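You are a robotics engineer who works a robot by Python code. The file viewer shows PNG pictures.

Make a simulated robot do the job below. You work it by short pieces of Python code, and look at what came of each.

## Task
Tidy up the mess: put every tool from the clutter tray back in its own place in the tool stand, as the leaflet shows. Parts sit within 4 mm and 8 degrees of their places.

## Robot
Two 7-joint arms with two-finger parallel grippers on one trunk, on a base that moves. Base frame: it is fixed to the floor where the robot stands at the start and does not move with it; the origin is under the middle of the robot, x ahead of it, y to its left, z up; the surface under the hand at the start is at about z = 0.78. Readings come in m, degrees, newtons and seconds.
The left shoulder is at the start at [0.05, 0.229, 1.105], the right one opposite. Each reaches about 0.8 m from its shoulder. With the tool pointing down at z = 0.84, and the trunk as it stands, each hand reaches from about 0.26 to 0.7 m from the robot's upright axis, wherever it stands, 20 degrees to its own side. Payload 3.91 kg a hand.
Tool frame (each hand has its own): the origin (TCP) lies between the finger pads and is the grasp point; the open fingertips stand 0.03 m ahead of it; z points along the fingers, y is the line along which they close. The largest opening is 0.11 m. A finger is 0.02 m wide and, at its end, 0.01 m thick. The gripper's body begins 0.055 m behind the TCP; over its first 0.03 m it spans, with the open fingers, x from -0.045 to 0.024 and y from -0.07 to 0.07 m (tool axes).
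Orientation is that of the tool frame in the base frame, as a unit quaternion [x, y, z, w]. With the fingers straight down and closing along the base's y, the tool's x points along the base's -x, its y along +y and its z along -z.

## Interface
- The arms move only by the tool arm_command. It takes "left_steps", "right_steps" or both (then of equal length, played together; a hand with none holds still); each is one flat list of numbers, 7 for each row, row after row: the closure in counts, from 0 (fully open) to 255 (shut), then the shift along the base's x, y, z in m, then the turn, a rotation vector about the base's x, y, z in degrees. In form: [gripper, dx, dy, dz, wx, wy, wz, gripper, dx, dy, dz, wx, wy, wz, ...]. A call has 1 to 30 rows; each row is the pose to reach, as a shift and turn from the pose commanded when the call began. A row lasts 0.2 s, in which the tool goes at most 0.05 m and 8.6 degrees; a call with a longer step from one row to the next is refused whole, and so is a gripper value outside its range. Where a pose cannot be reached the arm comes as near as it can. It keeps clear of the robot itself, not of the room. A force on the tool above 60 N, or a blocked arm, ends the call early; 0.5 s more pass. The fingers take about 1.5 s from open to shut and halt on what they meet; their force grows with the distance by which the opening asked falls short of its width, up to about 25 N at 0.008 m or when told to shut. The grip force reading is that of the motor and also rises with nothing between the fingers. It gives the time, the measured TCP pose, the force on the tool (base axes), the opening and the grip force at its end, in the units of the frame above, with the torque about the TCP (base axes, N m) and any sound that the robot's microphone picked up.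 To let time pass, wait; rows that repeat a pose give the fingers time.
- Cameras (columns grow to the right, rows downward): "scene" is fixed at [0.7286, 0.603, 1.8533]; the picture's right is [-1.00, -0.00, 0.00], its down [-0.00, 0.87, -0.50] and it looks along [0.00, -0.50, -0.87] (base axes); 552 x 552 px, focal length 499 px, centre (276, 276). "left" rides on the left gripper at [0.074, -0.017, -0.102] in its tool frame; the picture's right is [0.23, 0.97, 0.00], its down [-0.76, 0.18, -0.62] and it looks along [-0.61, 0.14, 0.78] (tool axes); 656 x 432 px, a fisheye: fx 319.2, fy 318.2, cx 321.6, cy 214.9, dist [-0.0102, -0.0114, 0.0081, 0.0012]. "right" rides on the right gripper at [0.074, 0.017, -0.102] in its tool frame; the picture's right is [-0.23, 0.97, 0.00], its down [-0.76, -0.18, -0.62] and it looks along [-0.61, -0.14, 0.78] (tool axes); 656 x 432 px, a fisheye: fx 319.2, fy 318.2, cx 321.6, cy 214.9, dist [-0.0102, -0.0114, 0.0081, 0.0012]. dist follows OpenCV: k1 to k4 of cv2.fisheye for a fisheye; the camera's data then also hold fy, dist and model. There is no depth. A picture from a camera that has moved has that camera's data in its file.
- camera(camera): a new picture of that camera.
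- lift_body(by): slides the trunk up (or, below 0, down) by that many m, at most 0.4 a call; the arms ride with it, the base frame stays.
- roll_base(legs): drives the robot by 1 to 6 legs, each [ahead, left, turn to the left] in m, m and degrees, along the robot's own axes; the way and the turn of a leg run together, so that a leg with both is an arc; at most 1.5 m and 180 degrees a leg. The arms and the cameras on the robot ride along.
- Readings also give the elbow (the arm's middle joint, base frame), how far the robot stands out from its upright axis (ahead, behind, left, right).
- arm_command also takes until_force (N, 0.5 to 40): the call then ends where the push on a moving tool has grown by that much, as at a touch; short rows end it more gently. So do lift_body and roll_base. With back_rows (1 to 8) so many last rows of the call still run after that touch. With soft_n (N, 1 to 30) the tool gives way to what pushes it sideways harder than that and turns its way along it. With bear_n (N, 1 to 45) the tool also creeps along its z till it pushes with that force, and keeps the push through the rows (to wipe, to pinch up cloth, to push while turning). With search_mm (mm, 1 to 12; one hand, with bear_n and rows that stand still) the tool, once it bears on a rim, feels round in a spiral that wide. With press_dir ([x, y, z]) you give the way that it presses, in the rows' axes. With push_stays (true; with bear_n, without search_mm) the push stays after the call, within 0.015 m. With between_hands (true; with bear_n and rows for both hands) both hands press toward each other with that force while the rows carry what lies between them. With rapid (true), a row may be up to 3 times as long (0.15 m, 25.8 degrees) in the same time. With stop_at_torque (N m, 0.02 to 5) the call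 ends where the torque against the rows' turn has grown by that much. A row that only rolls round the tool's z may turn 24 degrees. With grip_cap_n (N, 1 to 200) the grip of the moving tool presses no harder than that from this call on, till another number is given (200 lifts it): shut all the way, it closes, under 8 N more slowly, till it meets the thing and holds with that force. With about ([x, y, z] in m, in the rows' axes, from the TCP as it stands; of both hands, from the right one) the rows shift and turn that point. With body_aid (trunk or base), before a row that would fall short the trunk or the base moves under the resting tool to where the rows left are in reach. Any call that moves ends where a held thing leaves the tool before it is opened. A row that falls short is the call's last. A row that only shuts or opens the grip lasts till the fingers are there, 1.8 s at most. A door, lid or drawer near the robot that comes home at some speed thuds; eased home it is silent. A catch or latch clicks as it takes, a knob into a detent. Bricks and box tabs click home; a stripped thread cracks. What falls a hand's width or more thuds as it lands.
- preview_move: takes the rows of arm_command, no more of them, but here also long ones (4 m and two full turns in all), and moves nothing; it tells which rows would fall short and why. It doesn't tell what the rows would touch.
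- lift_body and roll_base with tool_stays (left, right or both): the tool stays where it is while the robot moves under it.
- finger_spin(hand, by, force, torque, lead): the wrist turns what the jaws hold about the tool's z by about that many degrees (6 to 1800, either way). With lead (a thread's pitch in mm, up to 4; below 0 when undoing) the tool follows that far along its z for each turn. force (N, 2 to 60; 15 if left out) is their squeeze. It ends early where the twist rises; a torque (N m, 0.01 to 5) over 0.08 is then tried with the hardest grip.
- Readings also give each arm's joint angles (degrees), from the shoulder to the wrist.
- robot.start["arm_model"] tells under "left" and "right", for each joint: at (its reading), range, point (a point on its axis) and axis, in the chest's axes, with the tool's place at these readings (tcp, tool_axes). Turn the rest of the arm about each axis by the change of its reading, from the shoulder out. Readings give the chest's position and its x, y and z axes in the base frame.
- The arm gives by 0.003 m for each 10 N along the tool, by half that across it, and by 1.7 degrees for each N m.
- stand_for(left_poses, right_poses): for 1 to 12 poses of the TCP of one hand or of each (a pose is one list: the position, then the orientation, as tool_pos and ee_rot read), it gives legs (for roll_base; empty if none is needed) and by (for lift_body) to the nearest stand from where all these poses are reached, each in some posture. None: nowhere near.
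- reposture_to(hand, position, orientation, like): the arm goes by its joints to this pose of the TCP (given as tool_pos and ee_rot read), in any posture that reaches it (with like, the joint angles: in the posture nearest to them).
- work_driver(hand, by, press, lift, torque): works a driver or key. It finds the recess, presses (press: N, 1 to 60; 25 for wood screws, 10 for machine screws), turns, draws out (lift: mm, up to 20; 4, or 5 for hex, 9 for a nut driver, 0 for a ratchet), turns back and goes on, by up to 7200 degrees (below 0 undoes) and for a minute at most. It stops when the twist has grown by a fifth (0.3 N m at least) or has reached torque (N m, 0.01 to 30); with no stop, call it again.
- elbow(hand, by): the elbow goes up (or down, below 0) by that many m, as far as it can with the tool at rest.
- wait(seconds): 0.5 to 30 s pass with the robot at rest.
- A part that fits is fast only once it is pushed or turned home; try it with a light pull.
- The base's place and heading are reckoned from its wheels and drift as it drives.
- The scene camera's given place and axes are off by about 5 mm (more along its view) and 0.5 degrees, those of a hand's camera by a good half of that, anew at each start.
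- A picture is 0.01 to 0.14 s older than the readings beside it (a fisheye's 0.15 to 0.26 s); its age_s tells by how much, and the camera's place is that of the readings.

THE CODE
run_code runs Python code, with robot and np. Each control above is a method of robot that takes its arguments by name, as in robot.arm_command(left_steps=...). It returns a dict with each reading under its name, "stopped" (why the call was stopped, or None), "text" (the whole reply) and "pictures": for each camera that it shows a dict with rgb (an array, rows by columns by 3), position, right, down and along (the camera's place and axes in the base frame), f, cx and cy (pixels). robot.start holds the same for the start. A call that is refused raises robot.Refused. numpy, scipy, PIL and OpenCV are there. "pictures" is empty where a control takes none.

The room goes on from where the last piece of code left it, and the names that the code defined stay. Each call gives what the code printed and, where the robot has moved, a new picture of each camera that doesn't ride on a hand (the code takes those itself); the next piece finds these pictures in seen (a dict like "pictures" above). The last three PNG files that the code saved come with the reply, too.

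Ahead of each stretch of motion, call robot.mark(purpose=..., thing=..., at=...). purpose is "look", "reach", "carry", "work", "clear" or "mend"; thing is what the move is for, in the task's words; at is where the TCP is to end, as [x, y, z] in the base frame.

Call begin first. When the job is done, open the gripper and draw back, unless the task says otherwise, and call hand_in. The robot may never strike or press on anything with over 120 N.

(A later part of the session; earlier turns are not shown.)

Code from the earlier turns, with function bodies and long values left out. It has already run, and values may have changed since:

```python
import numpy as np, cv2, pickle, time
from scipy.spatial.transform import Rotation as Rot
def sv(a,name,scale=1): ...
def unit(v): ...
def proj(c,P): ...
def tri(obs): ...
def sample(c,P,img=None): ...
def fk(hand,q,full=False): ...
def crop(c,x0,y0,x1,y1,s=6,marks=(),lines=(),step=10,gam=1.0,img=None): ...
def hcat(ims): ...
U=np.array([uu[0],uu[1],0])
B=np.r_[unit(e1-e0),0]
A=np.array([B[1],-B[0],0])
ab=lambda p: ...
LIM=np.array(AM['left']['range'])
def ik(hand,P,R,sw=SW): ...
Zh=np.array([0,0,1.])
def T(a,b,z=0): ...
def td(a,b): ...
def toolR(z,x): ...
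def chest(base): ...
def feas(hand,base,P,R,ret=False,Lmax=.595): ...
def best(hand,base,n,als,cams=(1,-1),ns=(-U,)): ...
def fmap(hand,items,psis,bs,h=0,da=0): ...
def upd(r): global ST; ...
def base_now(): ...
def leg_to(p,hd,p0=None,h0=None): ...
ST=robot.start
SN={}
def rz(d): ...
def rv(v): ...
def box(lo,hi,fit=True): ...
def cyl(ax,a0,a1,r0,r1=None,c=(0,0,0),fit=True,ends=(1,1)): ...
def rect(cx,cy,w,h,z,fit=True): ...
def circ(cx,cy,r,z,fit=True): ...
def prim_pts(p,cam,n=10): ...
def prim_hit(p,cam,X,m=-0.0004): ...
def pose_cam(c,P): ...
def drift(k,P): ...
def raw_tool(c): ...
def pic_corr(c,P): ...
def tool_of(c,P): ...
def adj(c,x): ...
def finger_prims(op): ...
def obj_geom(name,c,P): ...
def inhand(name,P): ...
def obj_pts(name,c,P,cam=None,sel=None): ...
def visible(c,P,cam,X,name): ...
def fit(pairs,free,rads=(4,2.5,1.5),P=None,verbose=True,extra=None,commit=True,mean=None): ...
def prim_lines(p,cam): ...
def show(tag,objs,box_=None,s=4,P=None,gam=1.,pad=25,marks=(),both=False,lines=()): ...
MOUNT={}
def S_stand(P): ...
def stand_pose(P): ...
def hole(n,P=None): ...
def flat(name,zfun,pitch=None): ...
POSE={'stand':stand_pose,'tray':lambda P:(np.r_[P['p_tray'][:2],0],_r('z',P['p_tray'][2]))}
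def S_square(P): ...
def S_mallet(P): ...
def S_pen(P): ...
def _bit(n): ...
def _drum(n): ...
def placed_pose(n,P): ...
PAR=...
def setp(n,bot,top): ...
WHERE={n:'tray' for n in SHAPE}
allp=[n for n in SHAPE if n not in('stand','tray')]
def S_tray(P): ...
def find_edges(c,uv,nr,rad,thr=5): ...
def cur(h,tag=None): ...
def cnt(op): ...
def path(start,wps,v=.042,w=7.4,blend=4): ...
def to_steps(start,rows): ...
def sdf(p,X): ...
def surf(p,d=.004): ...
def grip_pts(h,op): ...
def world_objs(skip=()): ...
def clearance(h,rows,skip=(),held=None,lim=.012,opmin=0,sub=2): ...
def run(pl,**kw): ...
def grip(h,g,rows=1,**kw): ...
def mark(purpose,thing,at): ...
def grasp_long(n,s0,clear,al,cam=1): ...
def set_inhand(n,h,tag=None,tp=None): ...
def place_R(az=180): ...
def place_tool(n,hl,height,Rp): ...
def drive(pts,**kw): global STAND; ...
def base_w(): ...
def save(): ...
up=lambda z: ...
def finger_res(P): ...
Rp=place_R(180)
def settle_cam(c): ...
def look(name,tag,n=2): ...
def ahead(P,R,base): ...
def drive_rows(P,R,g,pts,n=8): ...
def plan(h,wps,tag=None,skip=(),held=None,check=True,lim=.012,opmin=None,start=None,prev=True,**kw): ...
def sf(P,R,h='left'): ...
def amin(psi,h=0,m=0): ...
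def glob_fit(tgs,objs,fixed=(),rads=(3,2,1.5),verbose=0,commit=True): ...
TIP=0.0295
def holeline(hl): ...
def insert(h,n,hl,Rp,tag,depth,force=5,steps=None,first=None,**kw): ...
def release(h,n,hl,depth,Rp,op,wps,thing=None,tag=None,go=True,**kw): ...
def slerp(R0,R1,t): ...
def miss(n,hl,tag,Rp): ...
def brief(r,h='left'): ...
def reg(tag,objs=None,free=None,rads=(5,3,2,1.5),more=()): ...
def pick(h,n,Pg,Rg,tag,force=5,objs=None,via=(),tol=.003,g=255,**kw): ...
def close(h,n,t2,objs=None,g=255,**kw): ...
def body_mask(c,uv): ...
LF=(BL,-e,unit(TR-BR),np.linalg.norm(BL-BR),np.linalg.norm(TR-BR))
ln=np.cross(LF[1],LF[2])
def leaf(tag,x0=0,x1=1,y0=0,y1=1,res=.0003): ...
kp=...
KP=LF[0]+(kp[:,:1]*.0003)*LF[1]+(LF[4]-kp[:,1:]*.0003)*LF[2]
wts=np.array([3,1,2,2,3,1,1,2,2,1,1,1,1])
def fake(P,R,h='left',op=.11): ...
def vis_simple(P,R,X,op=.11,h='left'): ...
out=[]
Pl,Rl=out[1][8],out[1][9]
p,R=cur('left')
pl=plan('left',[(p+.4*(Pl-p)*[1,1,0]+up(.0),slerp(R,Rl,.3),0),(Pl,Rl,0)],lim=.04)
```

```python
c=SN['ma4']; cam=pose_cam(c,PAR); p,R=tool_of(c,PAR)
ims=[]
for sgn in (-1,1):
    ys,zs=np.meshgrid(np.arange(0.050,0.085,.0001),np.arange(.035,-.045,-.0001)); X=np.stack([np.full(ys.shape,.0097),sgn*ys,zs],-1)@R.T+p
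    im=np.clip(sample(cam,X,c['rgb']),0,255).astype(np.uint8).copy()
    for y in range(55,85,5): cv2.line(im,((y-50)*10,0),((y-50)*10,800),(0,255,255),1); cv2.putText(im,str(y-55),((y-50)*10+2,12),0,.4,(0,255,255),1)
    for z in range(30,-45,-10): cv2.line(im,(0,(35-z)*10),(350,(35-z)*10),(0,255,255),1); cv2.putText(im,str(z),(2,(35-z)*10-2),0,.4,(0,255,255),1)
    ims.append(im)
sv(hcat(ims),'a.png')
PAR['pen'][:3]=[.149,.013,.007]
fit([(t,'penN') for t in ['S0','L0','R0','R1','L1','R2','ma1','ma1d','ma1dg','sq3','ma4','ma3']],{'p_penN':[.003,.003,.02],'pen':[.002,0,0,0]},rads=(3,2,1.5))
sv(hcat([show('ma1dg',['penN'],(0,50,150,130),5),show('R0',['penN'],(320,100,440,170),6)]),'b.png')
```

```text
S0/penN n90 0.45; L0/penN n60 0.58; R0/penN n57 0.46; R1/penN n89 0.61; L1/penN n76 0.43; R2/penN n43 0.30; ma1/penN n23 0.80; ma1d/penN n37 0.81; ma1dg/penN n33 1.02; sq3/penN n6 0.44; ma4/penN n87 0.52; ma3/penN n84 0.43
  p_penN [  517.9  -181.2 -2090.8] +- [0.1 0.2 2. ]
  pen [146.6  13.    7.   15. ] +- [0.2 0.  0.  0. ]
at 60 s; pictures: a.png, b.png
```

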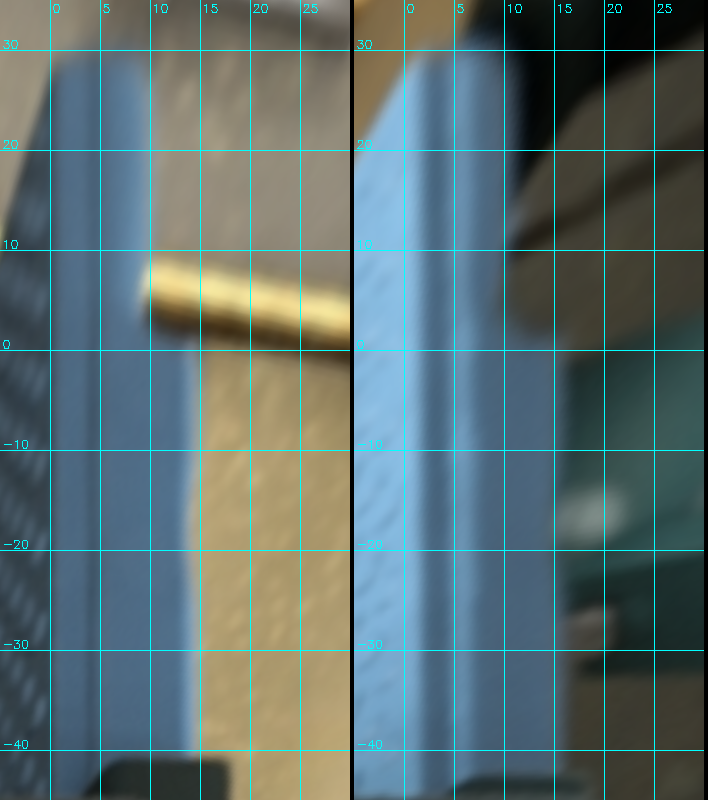

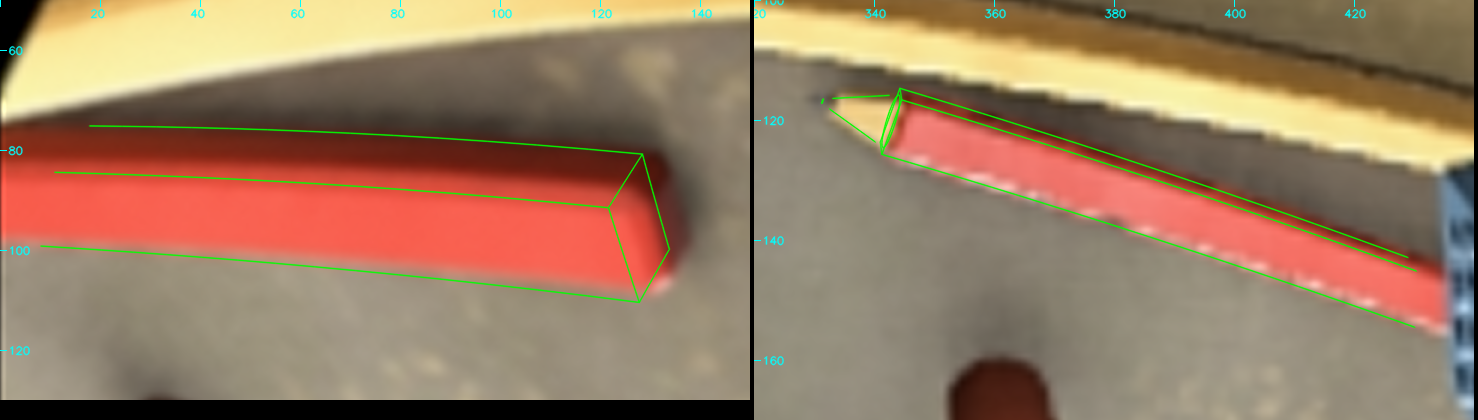

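```python
m6=r'''
def finger_prims(op):
    out=[]
    for s in (-1,1):
        for z0,z1,th in ((.001,.0298,.010),(-.05,.002,.0148),(-.06,-.040,.0185)):
            y=sorted([s*(op/2+.0005),s*(op/2+.0005+th)]); out.append(box([-.0098,y[0],z0],[.0098,y[1],z1]))
    return out
_gp=globals().get('_gp',grip_pts)
def grip_pts(h,op):
    G=_gp(h,op); f=np.vstack([surf(box([-.01,op/2,z0],[.01,op/2+th,z1])) for z0,z1,th in ((.002,TIP,.0107),(-.04,.002,.0155),(-.055,-.04,.019))])
    G['fing']=np.vstack([f,f*[1,-1,1]]); return G
def swivel(h):
    P,R,pts,ax=fk(h,ST[h+'_joint angles'],True); s=1 if h=='left' else -1; S=np.array([.05,s*.229,0]); n=unit(pts[5]-S); dn=unit(np.array([0,0,-1.])+n[2]*n); e=pts[3]-S
    return np.degrees(np.arctan2(e@(np.cross(n,dn)*s),e@dn))
def armcheck(h,rows,base=None,sw=None,q0=None,every=4):
    """follow the rows with a fixed elbow swivel: joints and the arm's room"""
    base=base or base_w(); c,Rc=chest(base); sw=swivel(h) if sw is None else sw; q=np.array(q0 if q0 is not None else ST[h+'_joint angles']); W_=world_objs(); best={}; out=[]
    for i,(P,R,g) in enumerate(rows):
        r=ik(h,Rc.T@(P-c),Rc.T@R,np.radians([sw]))
        if r is None: out.append('%d:far'%(i+1)); continue
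        Q,El,Wr,_,mg=r; j=np.argmin(np.abs((Q-q+180)%360-180).sum(1)); q=q+(Q[j]-q+180)%360-180
        m=np.minimum(q-LIM[:,0],LIM[:,1]-q).min()
        if i%every==every-1 or i==len(rows)-1 or m<0: out.append('%d:%s%s'%(i+1,np.round(q).astype(int).tolist(),'!' if m<0 else ''))
        X=np.vstack([np.linspace(Wr,El[j],12),np.linspace(El[j],[.05,.229*(1 if h=='left' else -1),0],10)])@Rc.T+c; rad=np.r_[np.linspace(.05,.06,11),.075,np.full(10,.065)]
        for n,(p,Rn,pr) in W_.items():
            d=min((sdf(x,(X-p)@Rn)-rad).min() for x in pr)
            if d<min(.04,best.get(n,(9,))[0]): best[n]=(d,i+1)
    print('swivel %.0f'%sw,' '.join(out),'| arm room:',{n:(round(d*1e3),i) for n,(d,i) in best.items()}); return q
'''
exec(m6); open('mov.py','a').write(m6)
x=PAR['p_penN']; PAR['p_penN'][:2]-=.002*np.array([np.cos(x[2]),np.sin(x[2])]); PAR['pen'][0]=.147
Pg,Rg=grasp_long('penN',.088,.0008,25); g=cnt(.025); p,R=cur('left')
clearance('left',[(Pg+up(z),Rg,g) for z in (.04,.02,0)])
pl=plan('left',[(T(.42,.36,1.14),slerp(R,Rg,.2),cnt(.09)),(T(.27,.12,1.13),slerp(R,Rg,.6),cnt(.05)),(Pg+up(.12),Rg,g),(Pg+up(.04),Rg,g,.6)],lim=.04)
armcheck('left',pl['rows']); print(np.degrees(Rot.from_matrix(Rg@R.T).as_rotvec()))
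```

```text
clear: fing-tray 0.2@3, fing-floor 0.8@3, fing-penN 6.0@3, fing-table 8.9@3 (3 rows)
clear: fing-tray 16.3@26, fing-dS 25.7@26, fing-penN 34.3@26 (26 rows)
every row is in reach
swivel 116 3:[122, 84, -150, 63, 12, 38, -104]! 4:[157, 81, -183, 71, 4, 34, -96]! 5:[168, 76, -190, 77, -7, 32, -84]! 6:[171, 72, -190, 81, -17, 32, -72]! 7:[171, 68, -187, 86, -30, 32, -59]! 8:[169, 66, -182, 92, -42, 33, -46]! 9:[165, 63, -174, 96, -54, 37, -33]! 10:[159, 61, -165, 100, -62, 42, -24]! 11:[152, 58, -155, 101, -68, 48, -16]! 12:[145, 54, -145, 102, -71, 55, -11] 16:[119, 33, -120, 97, -77, 75, 3] 20:[100, 4, -116, 75, -75, 89, 1] 24:[87, -9, -121, 56, -77, 88, -5] 26:[85, -10, -122, 54, -77, 87, -5] | arm room: {}
[102.213   -5.1878 -39.0942]
at 60 s; pictures: scene
```

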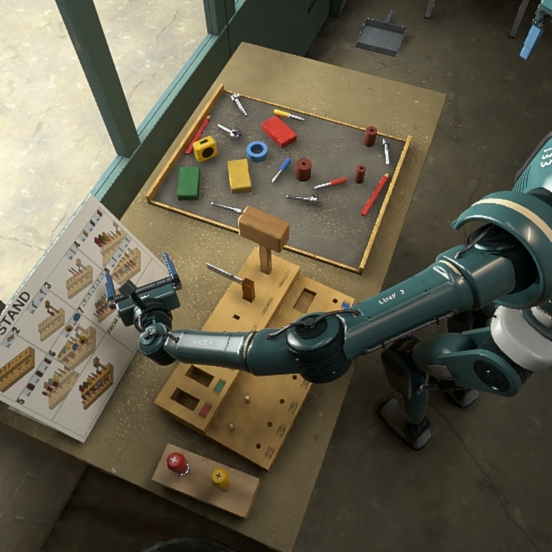

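```python
Pg,Rg=grasp_long('penN',.086,.0008,20); Pg=Pg+A*.001; g=cnt(.024)
clearance('left',[(Pg+up(z),Rg,g) for z in (.04,.02,0)])
pl=plan('left',[(T(.43,.33,1.13),slerp(R,Rg,.25),cnt(.09)),(T(.27,.12,1.10),slerp(R,Rg,.65),cnt(.05)),(Pg+up(.12),Rg,g),(Pg+up(.04),Rg,g,.6)],lim=.04)
armcheck('left',pl['rows'],sw=80)
```

```text
clear: fing-floor 0.8@3, fing-tray 1.7@3, fing-penN 4.6@3, fing-table 8.9@3 (3 rows)
clear: fing-tray 17.0@25, fing-dS 26.1@25, fing-penN 34.1@25 (25 rows)
every row is in reach
swivel 80 4:[10, 78, -6, 70, -53, 43, -64] 8:[79, 80, -67, 88, -82, 59, -29] 12:[89, 61, -75, 100, -97, 85, -9] 16:[83, 35, -77, 96, -102, 101, 2] 20:[77, 6, -86, 73, -104, 107, 0] 24:[70, 0, -90, 62, -109, 100, -4] 25:[70, 0, -91, 62, -109, 100, -4] | arm room: {}
at 60 s; pictures: scene
```

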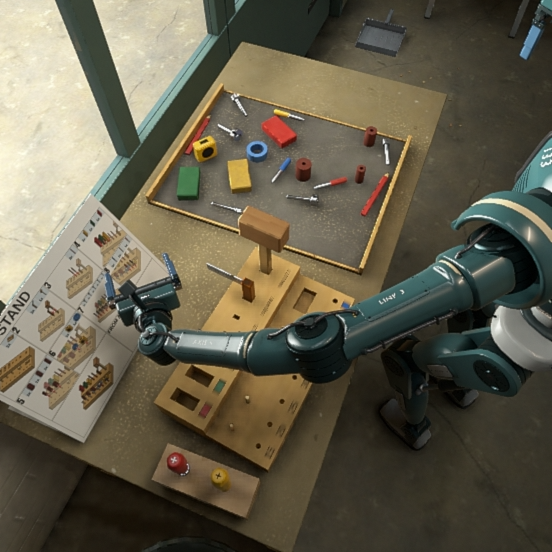

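```python
mark('reach','pencil',Pg); run(pl)
look('left','pn1',3); reg('pn1',more=[('pn1','mallet'),('pn1','square')])
sv(show('pn1',['penN','tray','stand','mallet','dS','dL'],(0,0,656,300),2.4),'a.png')
```

```text
stop: None | t 65.7 pos [0.4778, -0.2514, 0.8633] F [0.1, -0.1, -0.3] T [0.03, 0.0, 0.02] open 0.024 grip 0.1 q [79.9, -2.1, -107.6, 61.8, -91.7, 90.5, -1.8] chest z 1.2039
  off target mm [-1.1 -0.   1.8] deg [ 0.29 -0.28  0.17]
pn1/tray n18 0.34; pn1/yel n29 0.64; pn1/grn n25 0.11; pn1/dS n58 0.32; pn1/dL n59 0.18
  e_pn1 [ 1.8  0.6 -0.7  0.6  0.3  0.6] +- [0.2 0.2 0.2 1.7 0.8 0.6]
at 66 s; pictures: scene, a.png
```

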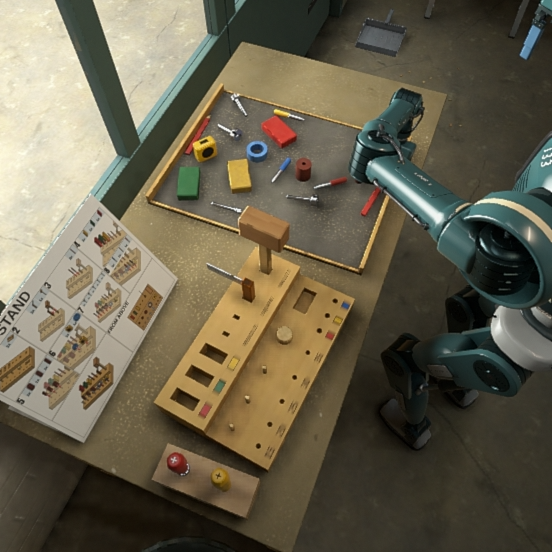

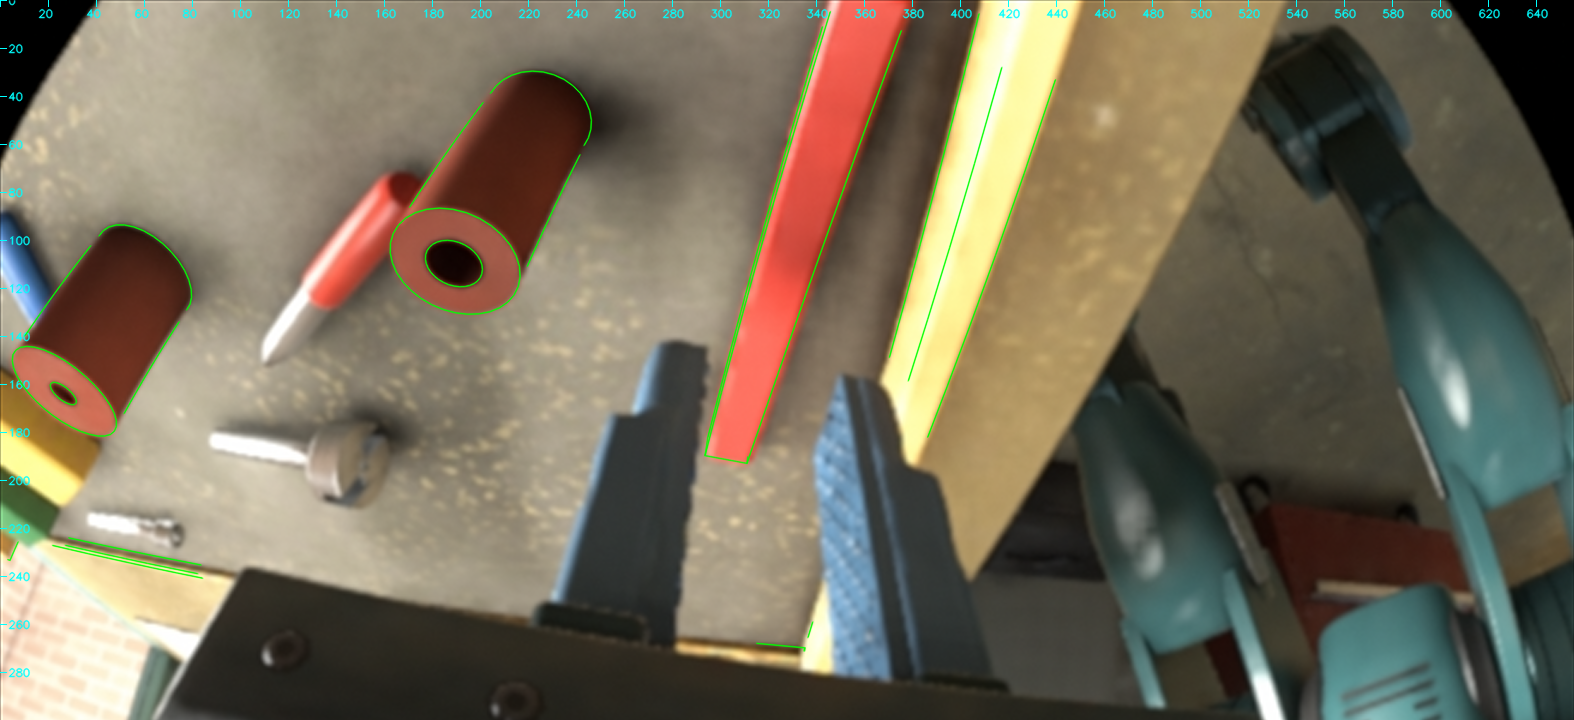

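```python
fit([('pn1','penN')],{'p_penN':[.001,.001,.01]},rads=(3,2,1.5))
Pg,Rg=grasp_long('penN',.086,.001,20); Pg=Pg+A*.001
t3=pick('left','penN',Pg,Rg,'pn1',force=4)
sv(show(t3 or 'pn1d',['penN','tray','dS','dL'],(100,0,500,300),3.5),'a.png')
```

```text
pn1/penN n50 0.34
  p_penN [  519.2  -178.5 -2090. ] +- [0.2 0.3 2.3]
clear: fing-floor 1.0@4, fing-tray 1.8@4, fing-penN 4.5@3, fing-table 9.1@4 (4 rows)
stop: None | t 67.7 pos [0.4771, -0.2519, 0.8221] F [-0.5, 0.2, -0.2] T [-0.03, 0.01, -0.03] open 0.024 grip 0.1 q [75.4, -4.0, -109.7, 56.7, -94.1, 86.5, -3.9] chest z 1.2039
  off target mm [-2.2 -1.5  0.4] deg [-0.16 -0.09 -0.26]
pn1d/tray n4 0.06; pn1d/yel n12 0.23; pn1d/grn n18 0.14; pn1d/dS n58 0.24; pn1d/dL n34 0.22
  e_pn1d [ 2.3  1.2  1.   0.1 -0.1  0.1] +- [0.2 0.2 0.2 1.8 0.8 0.8]
left to go mm [-0.1  0.  -1.3]
part shift [-0.6 -0.1  8. ]
stop: None | t 68.5 pos [0.4771, -0.2519, 0.8222] F [0.2, -0.4, 0.8] T [-0.02, 0.0, -0.02] open 0.0128 grip 25.6 q [75.5, -4.0, -109.7, 56.7, -94.1, 86.5, -3.9] chest z 1.2039
pn1dg/tray n5 0.01; pn1dg/yel n11 0.29; pn1dg/grn n17 0.11; pn1dg/dS n57 0.24; pn1dg/dL n33 0.11
  e_pn1dg [ 2.2  1.2 -1.4  0.3 -0.4  0. ] +- [0.2 0.2 0.1 1.8 0.8 0.8]
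in hand [-0.0719  0.      0.0555]
at 69 s; pictures: scene, a.png
```

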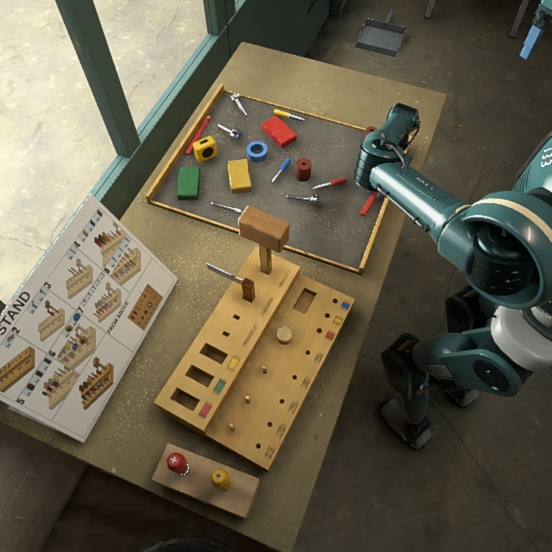

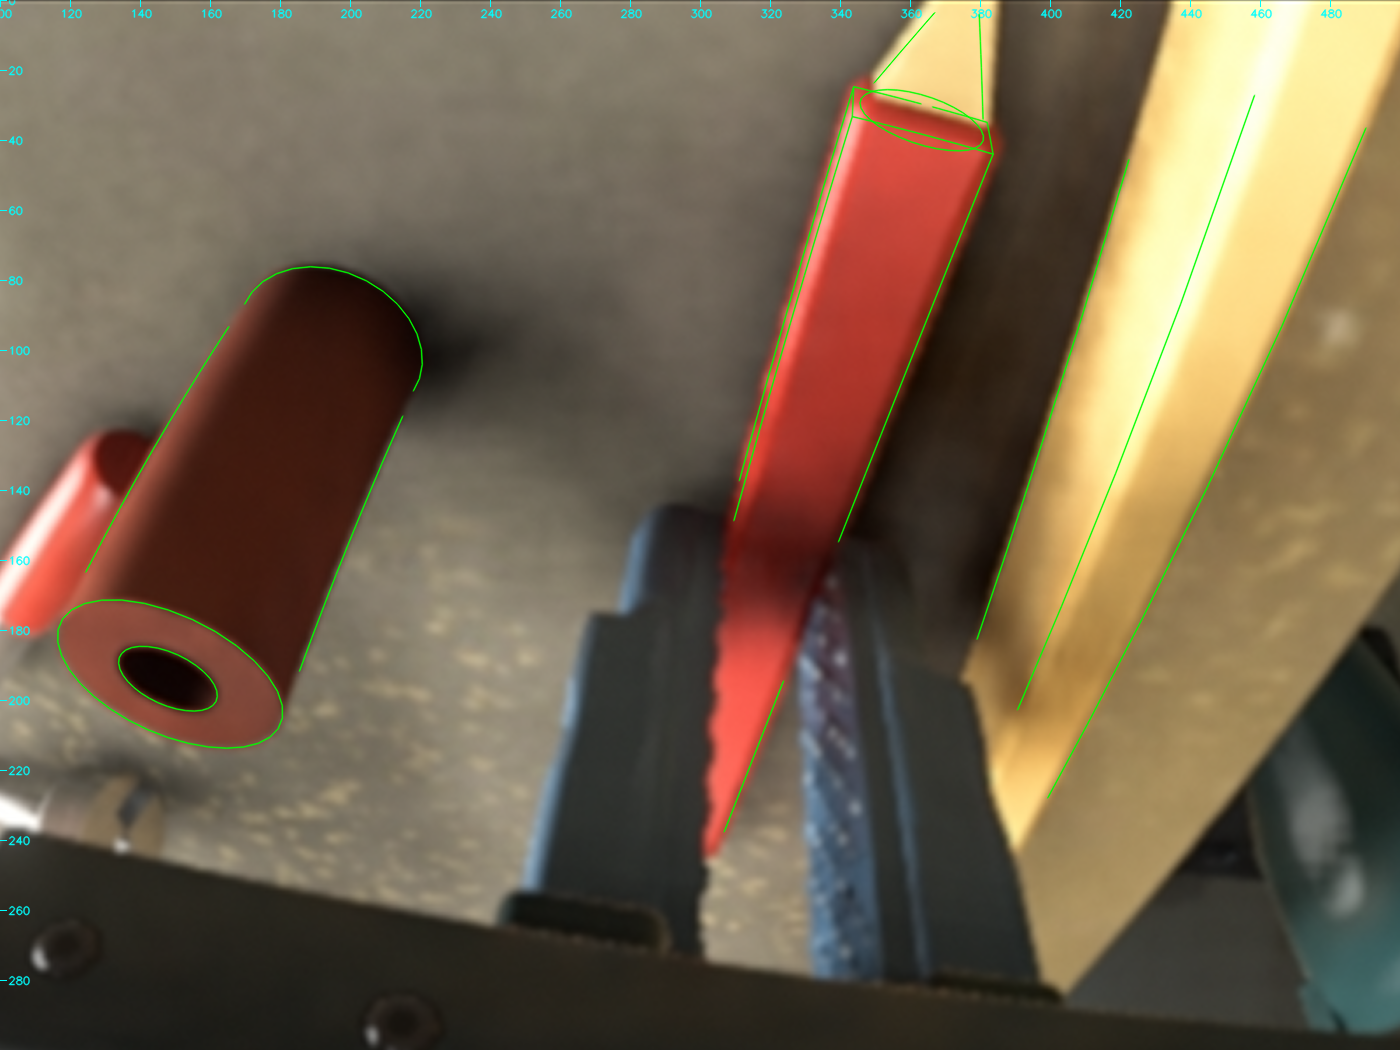

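```python
print(SN['pn1d']['age_s'],SN['pn1dg']['age_s'],SN['pn1d']['position'],SN['pn1dg']['position'],SN['pn1d']['raw'][0],SN['pn1dg']['raw'][0])
a=cv2.cvtColor(SN['pn1d']['rgb'],cv2.COLOR_RGB2GRAY)[70:220,110:230]; b=cv2.cvtColor(SN['pn1dg']['rgb'],cv2.COLOR_RGB2GRAY)[70:220,110:230]
print(cv2.phaseCorrelate(a,b))
sv(hcat([crop(SN['pn1d'],100,60,240,230,4),crop(SN['pn1dg'],100,60,240,230,4)]),'a.png')
P1,R1=place_tool('penN','pen2',0.008,Rp); p0,R0_=cur('left',t3)
pl=plan('left',[(p0+up(.06)+A*.002,R0_,255,.6),(T(.09,.10,1.02),slerp(R0_,R1,.3),255),(T(.13,.36,1.07),slerp(R0_,R1,.8),255),(P1+up(.06)-U*.015,R1,255),(P1,R1,255,.5)],tag=t3,held='penN',lim=.04)
armcheck('left',pl['rows'],sw=95)
```

```text
0.203 0.203 [ 0.4405 -0.3503  0.8934] [ 0.4405 -0.3503  0.8935] [ 0.477  -0.2506  0.8213] [ 0.477  -0.2505  0.8214]
((0.02062428494066637, 1.1214964919394959), 0.20092035590277776)
clear: held-floor 0.4@1, fing-floor 2.5@1, fing-tray 7.5@1, held-stand 8.0@25, held-table 8.5@1, fing-table 10.6@1, held-tray 14.4@1, fing-dS 24.9@2, body-dS 31.1@1, held-bitD 32.9@1, held-square 36.6@19, held-dS 39.4@3 (25 rows)
every row is in reach
swivel 95 4:[80, 3, -102, 69, -95, 93, 0] 8:[93, 39, -98, 116, -92, 83, 9] 12:[180, 85, -181, 136, -77, 61, -24]! 13:[248, 77, -250, 134, -67, 58, -41]! 14:[259, 68, -262, 130, -55, 59, -58]! 15:[263, 63, -268, 123, -45, 64, -73]! 16:[266, 62, -273, 115, -39, 69, -82]! 17:[271, 65, -279, 104, -34, 74, -89]! 18:[278, 69, -287, 92, -31, 79, -95]! 19:[290, 74, -299, 78, -28, 86, -101]! 20:[314, 79, -324, 64, -26, 93, -105]! 21:[342, 79, -352, 53, -25, 97, -109]! 22:[352, 78, -363, 50, -26, 98, -111]! 23:[356, 76, -368, 49, -27, 97, -112]! 24:[359, 75, -371, 48, -27, 97, -113]! 25:[359, 75, -371, 48, -27, 97, -113]! | arm room: {}
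at 69 s; pictures: scene, a.png
```

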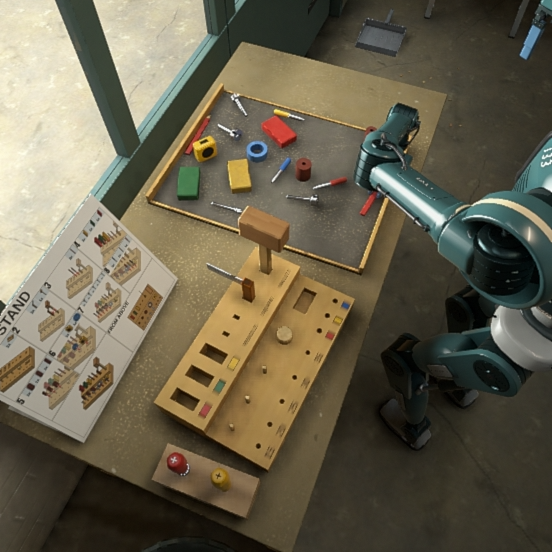

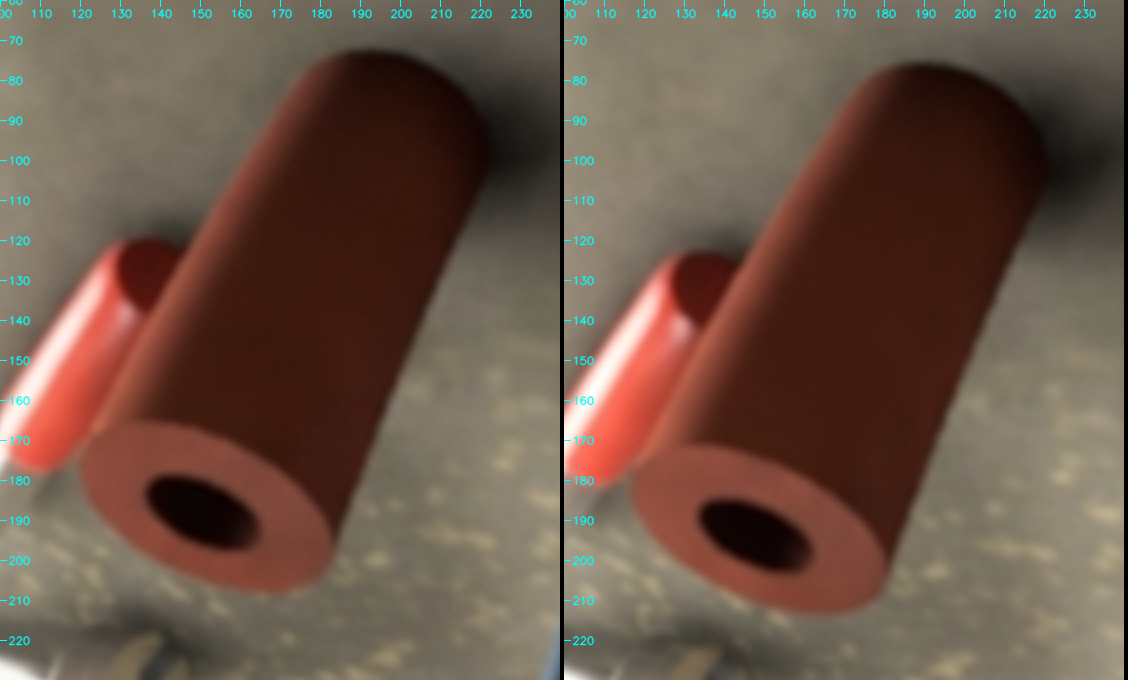

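```python
m7=r'''
_path=globals().get('_path',path)
def path(start,wps,hold=0,**kw):
    rows=_path(start,wps,**kw); return rows+[rows[-1]]*hold
'''
exec(m7); open('mov.py','a').write(m7)
pl=plan('left',[(p0+up(.06)+A*.002,R0_,255,.6),(T(.15,.10,1.05),slerp(R0_,R1,.3),255),(T(.19,.38,1.13),slerp(R0_,R1,.8),255),(P1+up(.07)-U*.015,R1,255),(P1,R1,255,.5)],tag=t3,held='penN',lim=.04,hold=1)
armcheck('left',pl['rows'],sw=70)
```

```text
clear: held-floor 0.4@1, fing-floor 2.5@1, fing-tray 7.5@1, held-stand 8.0@26, held-table 8.5@1, fing-table 10.6@1, held-tray 14.4@1, fing-dS 24.9@2, held-mallet 26.9@16, body-dS 31.1@1, held-bitD 32.9@1, fing-mallet 35.2@15, held-dS 38.1@4 (27 rows)
every row is in reach
swivel 70 4:[66, 4, -80, 69, -117, 107, -4] 8:[69, 34, -67, 105, -105, 106, -1] 12:[51, 70, -35, 122, -85, 91, -19] 16:[-52, 71, 71, 110, -55, 86, -58] 20:[-27, 69, 41, 70, -45, 99, -89] 24:[-2, 66, 13, 49, -48, 104, -104] 27:[-1, 65, 12, 48, -49, 103, -105] | arm room: {'mallet': (14, 7)}
at 69 s; pictures: scene
```

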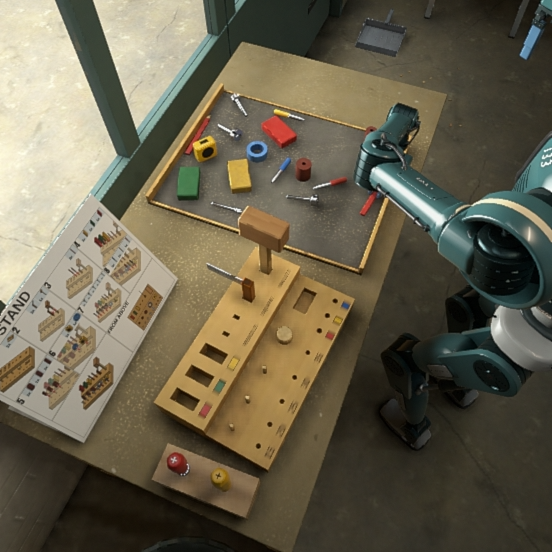

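```python
pl=plan('left',[(p0+up(.06)+A*.002,R0_,255,.6),(p0+up(.17)+B*.02,slerp(R0_,R1,.08),255),(T(.16,.12,1.08),slerp(R0_,R1,.33),255),(T(.19,.38,1.13),slerp(R0_,R1,.8),255),(P1+up(.07)-U*.015,R1,255),(P1,R1,255,.5)],tag=t3,held='penN',lim=.03,hold=1)
armcheck('left',pl['rows'],sw=72,every=10)
mark('carry','pencil',place_tool('penN','pen2',-.055,Rp)[0]); run(pl)
look('left','pn2',4); c=look('scene','S13',3); c['where']['penN']='left'; c['mate']={'left':'pn2'}
reg('pn2',more=[('pn2','square')]); miss('penN','pen2','pn2',Rp)
sv(show('pn2',['penN','stand','square','mallet'],(100,0,560,310),3.2,lines=holeline('pen2')),'a.png')
```

```text
clear: held-floor 0.4@1, fing-floor 2.5@1, fing-tray 7.5@1, held-stand 8.0@27, held-table 8.5@1, fing-table 10.6@1, held-tray 14.4@1, fing-dS 24.9@2, held-mallet 25.4@17 (28 rows)
every row is in reach
swivel 72 10:[76, 40, -65, 109, -96, 105, -1] 20:[-43, 69, 55, 83, -45, 94, -82] 28:[-1, 66, 10, 48, -47, 103, -106] | arm room: {'mallet': (36, 8)}
stop: None | t 74.4 pos [0.837, 0.1809, 0.9559] F [0.5, 0.3, -0.2] T [-0.01, 0.03, -0.02] open 0.0128 grip 24.8 q [80.2, 82.5, -127.8, 48.9, 7.3, 93.5, -129.0] chest z 1.2034
  off target mm [-1.6 -0.4  1.4] deg [-0.01  0.17  0.24]
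pn2/stand n137 0.18; pn2/tray n106 0.26; pn2/yel n89 0.51; pn2/grn n86 0.33; pn2/red n7 0.21; pn2/dS n6 0.97; pn2/dL n32 0.11; pn2/roll n34 0.21; pn2/tape n46 0.68; pn2/square n65 0.27
  e_pn2 [ 1.2  0.3 -0.2 -0.6  0.1 -2. ] +- [0.2 0.1 0.2 0.5 0.6 0.4]
foot - hole (u,v,z) mm [ 0.22 -0.7   9.32] turn deg [-0.07  0.03  0.06]
at 74 s; pictures: scene, a.png
```

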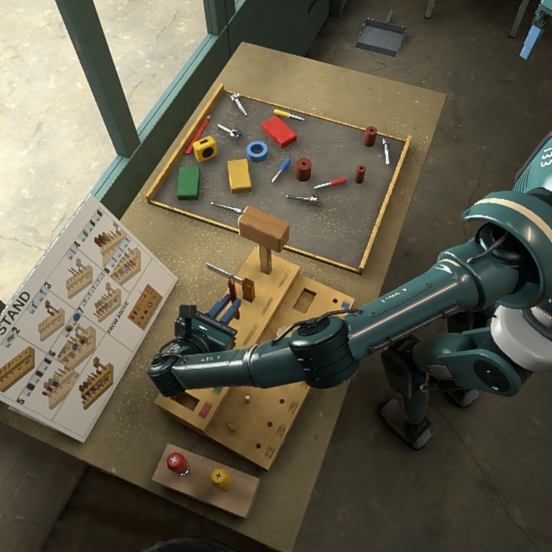

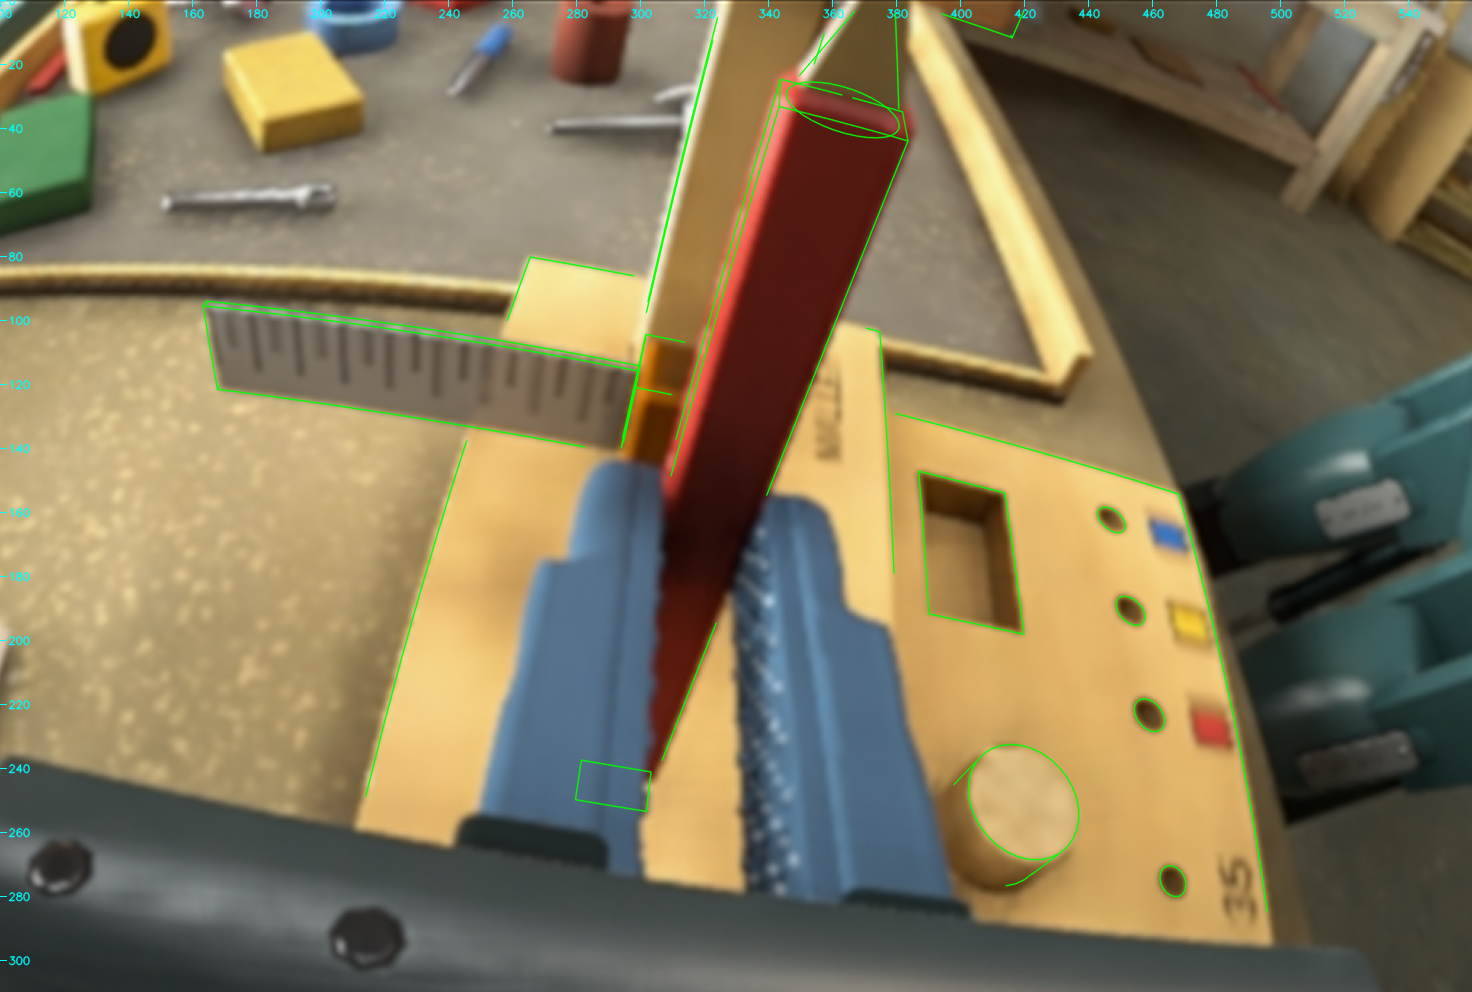

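```python
zs=np.r_[.006,.003,.0005,-.002,-.005,np.arange(-.010,-.041,-.005),np.arange(-.043,-.0645,-.003)]
r=insert('left','penN','pen2',Rp,'pn2',.063,force=4,steps=zs)
look('left','pn3',3)
reg('pn3',more=[('pn3','square')]); miss('penN','pen2','pn3',Rp)
sv(show('pn3',['penN','stand','square','mallet'],(100,0,560,310),2.4),'a.png')
```

```text
clear: body-stand 2.8@8, fing-stand 3.1@8 (8 rows)
stop: stopped in row 20 (left hand): the force on the tool changed by as much as was asked; the  | t 79.0 pos [0.8365, 0.1811, 0.8879] F [0.0, -0.8, 0.3] T [-0.02, -0.03, 0.05] open 0.0128 grip 25.3 q [54.8, 69.5, -119.8, 30.6, 20.5, 99.9, -137.0] chest z 1.2052
  off target mm [-2.1 -0.2  5.4] deg [-0.07 -0.05  0.2 ]
foot height mm -58.59834899163663
pn3/stand n143 0.22; pn3/tray n88 0.29; pn3/grn n62 0.24; pn3/square n66 0.61
  e_pn3 [ 2.7 -0.1  0.   0.2  0.2 -2. ] +- [0.1 0.1 0.2 0.7 0.6 0.5]
foot - hole (u,v,z) mm [ -0.22   0.99 -58.41] turn deg [ 0.02  0.02 -0.  ]
at 79 s; pictures: scene, a.png
```

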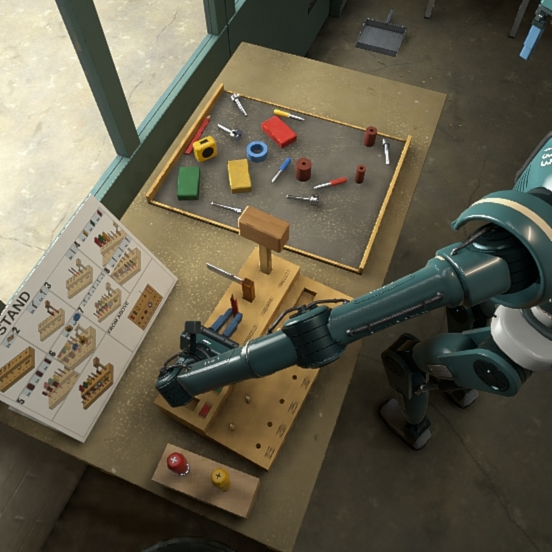

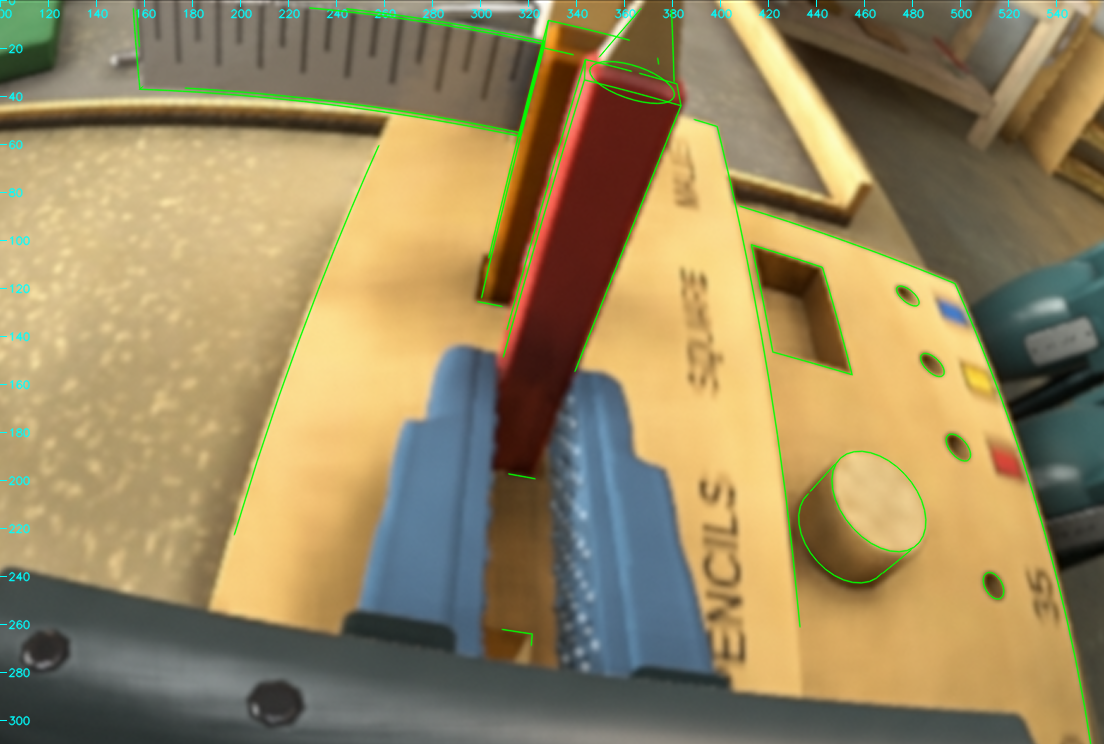

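```python
p,R=cur('left')
r=release('left','penN','pen2',.0595,Rp,.032,[-U*.012+up(.03),-U*.03+up(.075)])
save()
fit([(t,'penF') for t in ['S0','L0','L1','L2','R2','ma2']],{'p_penF':[.003,.003,.03]},rads=(2,1.5))
def wall_gap(s):
    p,R=POSE['penF'](PAR); tp,tR=POSE['tray'](PAR); return PAR['f_tray'][1]-PAR['f_tray'][2]-(tR.T@(p+R@[s,0,0]-tp))[0]-.0065
print('gap',wall_gap(0),wall_gap(.086),wall_gap(.147))
# the window frame behind the bench
cs,cl=pose_cam(SN['S0'],PAR),pose_cam(SN['lf1'],PAR)
for a_,b_ in (((418/3,430/3),(714/2,137/2)),((388/3,472/3),(690/2,143/2)),((352/3,463/3),(659/2,133/2))):
    P_,e=tri([(cs,a_),(cl,b_)]); print(ab(P_),P_[2],e)
for al,s0 in ((20,.086),(30,.09)):
  Pg,Rg=grasp_long('penF',s0,.001,al)
  for psi in (-30,-15,0):
    print(al,psi,[(a,feas('left',(a,-.845,psi,.1),Pg,Rg)) for a in (.15,.2,.25,.3,.35,.4)])
```

```text
clear: fing-penN 7.7@1, body-stand 8.1@1, fing-stand 8.4@1 (6 rows)
stop: None | t 81.1 pos [0.8512, 0.2074, 0.9629] F [-0.5, 0.6, -0.5] T [-0.02, 0.01, 0.01] open 0.0319 grip 0.0 q [67.9, 79.6, -117.4, 37.4, 8.5, 101.9, -129.2] chest z 1.2053
  off target mm [ 1.2 -0.5  0. ] deg [-0.02  0.09 -0.17]
S0/penF n80 0.50; L0/penF n35 0.40; L1/penF n35 0.57; L2/penF n61 0.22; R2/penF n69 0.33; ma2/penF n75 0.67
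  p_penF [  997.2  -389.3 -1884.8] +- [0.4 0.3 5.4]
gap 0.010056992653696369 0.005022653990234999 0.001451785868477557
[ 0.809 -0.017] 0.7534827962633472 [array([-0.6, -0.1]), array([0.6, 0.4])]
[0.79  0.056] 0.7730714272079762 [array([1.1, 0.1]), array([-1.3, -0.8])]
[0.844 0.043] 0.7523412669270392 [array([ 1., -0.]), array([-1.1, -0.6])]
20 -30 [(0.15, 0), (0.2, 0), (0.25, 0), (0.3, 18), (0.35, 15), (0.4, 14)]
20 -15 [(0.15, 0), (0.2, 0), (0.25, 22), (0.3, 22), (0.35, 19), (0.4, 17)]
20 0 [(0.15, 0), (0.2, 0), (0.25, 0), (0.3, 22), (0.35, 22), (0.4, 22)]
30 -30 [(0.15, 0), (0.2, 0), (0.25, 19), (0.3, 17), (0.35, 15), (0.4, 14)]
30 -15 [(0.15, 0), (0.2, 22), (0.25, 22), (0.3, 22), (0.35, 19), (0.4, 17)]
30 0 [(0.15, 0), (0.2, 0), (0.25, 22), (0.3, 22), (0.35, 22), (0.4, 22)]
at 81 s; pictures: scene
```

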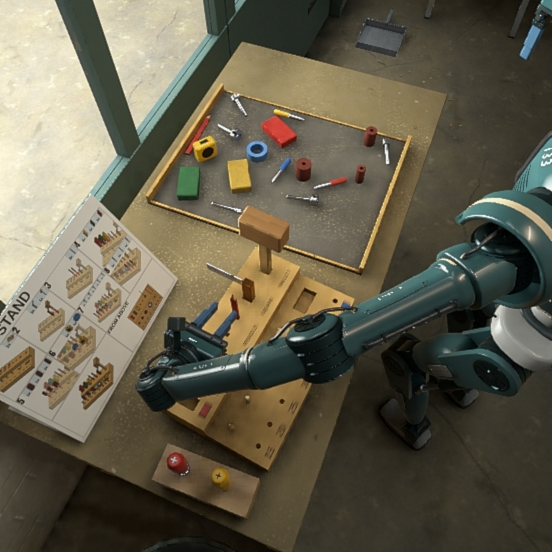

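```python
K=(.29,-.845,-15); Pg,Rg=grasp_long('penF',.088,.001,25); g=cnt(.026)
Pc,Rc_=ahead(Pg+up(.29),Rg,K); print(ab(Pc),Pc[2]); p,R=cur('left')
pl=plan('left',[(p+up(.11)-U*.03,slerp(R,Rc_,.15),g),(Pc,Rc_,g)],lim=.04,hold=1)
armcheck('left',pl['rows'],sw=60,every=5)
way=[(-.335,-.66,-15),(-.135,-.86,-15),K]
rows=drive_rows(Pc,Rc_,g,way); clearance('left',rows,lim=.06)
```

```text
[0.232 0.788] 1.1115333167088428
clear: fing-penN 25.1@1 (18 rows)
every row is in reach
swivel 60 1:[187, 116, -164, 39, -59, 112, -106]! 2:[184, 114, -161, 42, -59, 111, -103]! 3:[180, 111, -156, 47, -60, 112, -99]! 4:[177, 106, -151, 49, -62, 113, -97]! 5:[174, 103, -147, 50, -66, 115, -97]! 6:[169, 101, -141, 50, -72, 116, -99]! 7:[161, 100, -132, 51, -79, 116, -102]! 8:[152, 99, -122, 52, -86, 116, -105]! 9:[142, 99, -112, 53, -92, 116, -108]! 10:[133, 100, -102, 55, -99, 115, -111] 15:[118, 107, -87, 67, -130, 103, -123] 18:[118, 108, -87, 68, -133, 101, -123] | arm room: {}
clear: body-wall 31.4@24, wrist-wall 38.0@24, cam-wall 56.3@24 (24 rows)
at 81 s; pictures: scene
```

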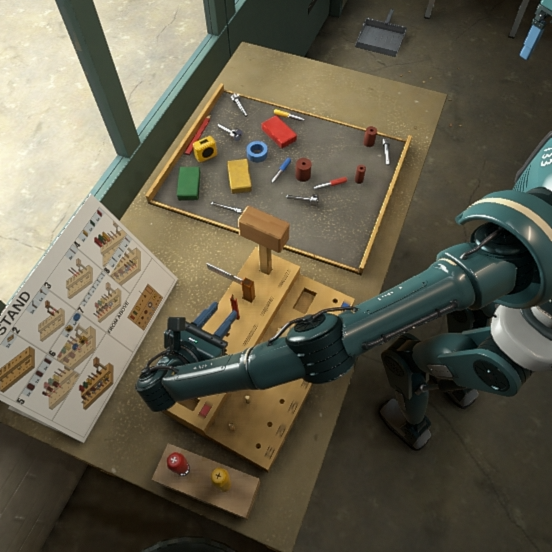

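```python
mark('reach','pencil',Pg); r=run(pl)
look('left','sd1',3)
if not r['stopped']:
    drive(way); look('left','pf1',3); look('scene','S14',2)
    print(ST['left_joint angles'],ST['stands out'])
    sv(show('sd1',['stand'],(0,0,656,330),2.2),'a.png'); sv(show('pf1',['tray','stand']+[n for n in allp if WHERE[n]=='tray'],(0,0,656,330),2.4),'b.png')
```

```text
stop: None | t 84.9 pos [0.9094, 0.4996, 1.1107] F [0.4, -0.2, 0.1] T [-0.01, -0.01, 0.02] open 0.0264 grip 0.0 q [97.0, 108.6, -77.4, 67.6, -122.3, 95.2, -119.4] chest z 1.2053
  off target mm [ 2.2  0.2 -0.8] deg [ 0.01 -0.01 -0.03]
legs [[0.3007, -0.7703, 16.3], [0.2449, -0.1414, 0.0], [0.4066, 0.1245, 0.0]]
stop None base (0.281, -0.827, -15.3, 0.102) chest z 1.2054
   stops so far : 1
[97.0, 108.6, -77.4, 67.6, -122.2, 95.3, -119.3] [0.416, 0.295, 0.842, 0.578]
at 96 s; pictures: scene, a.png, b.png
```

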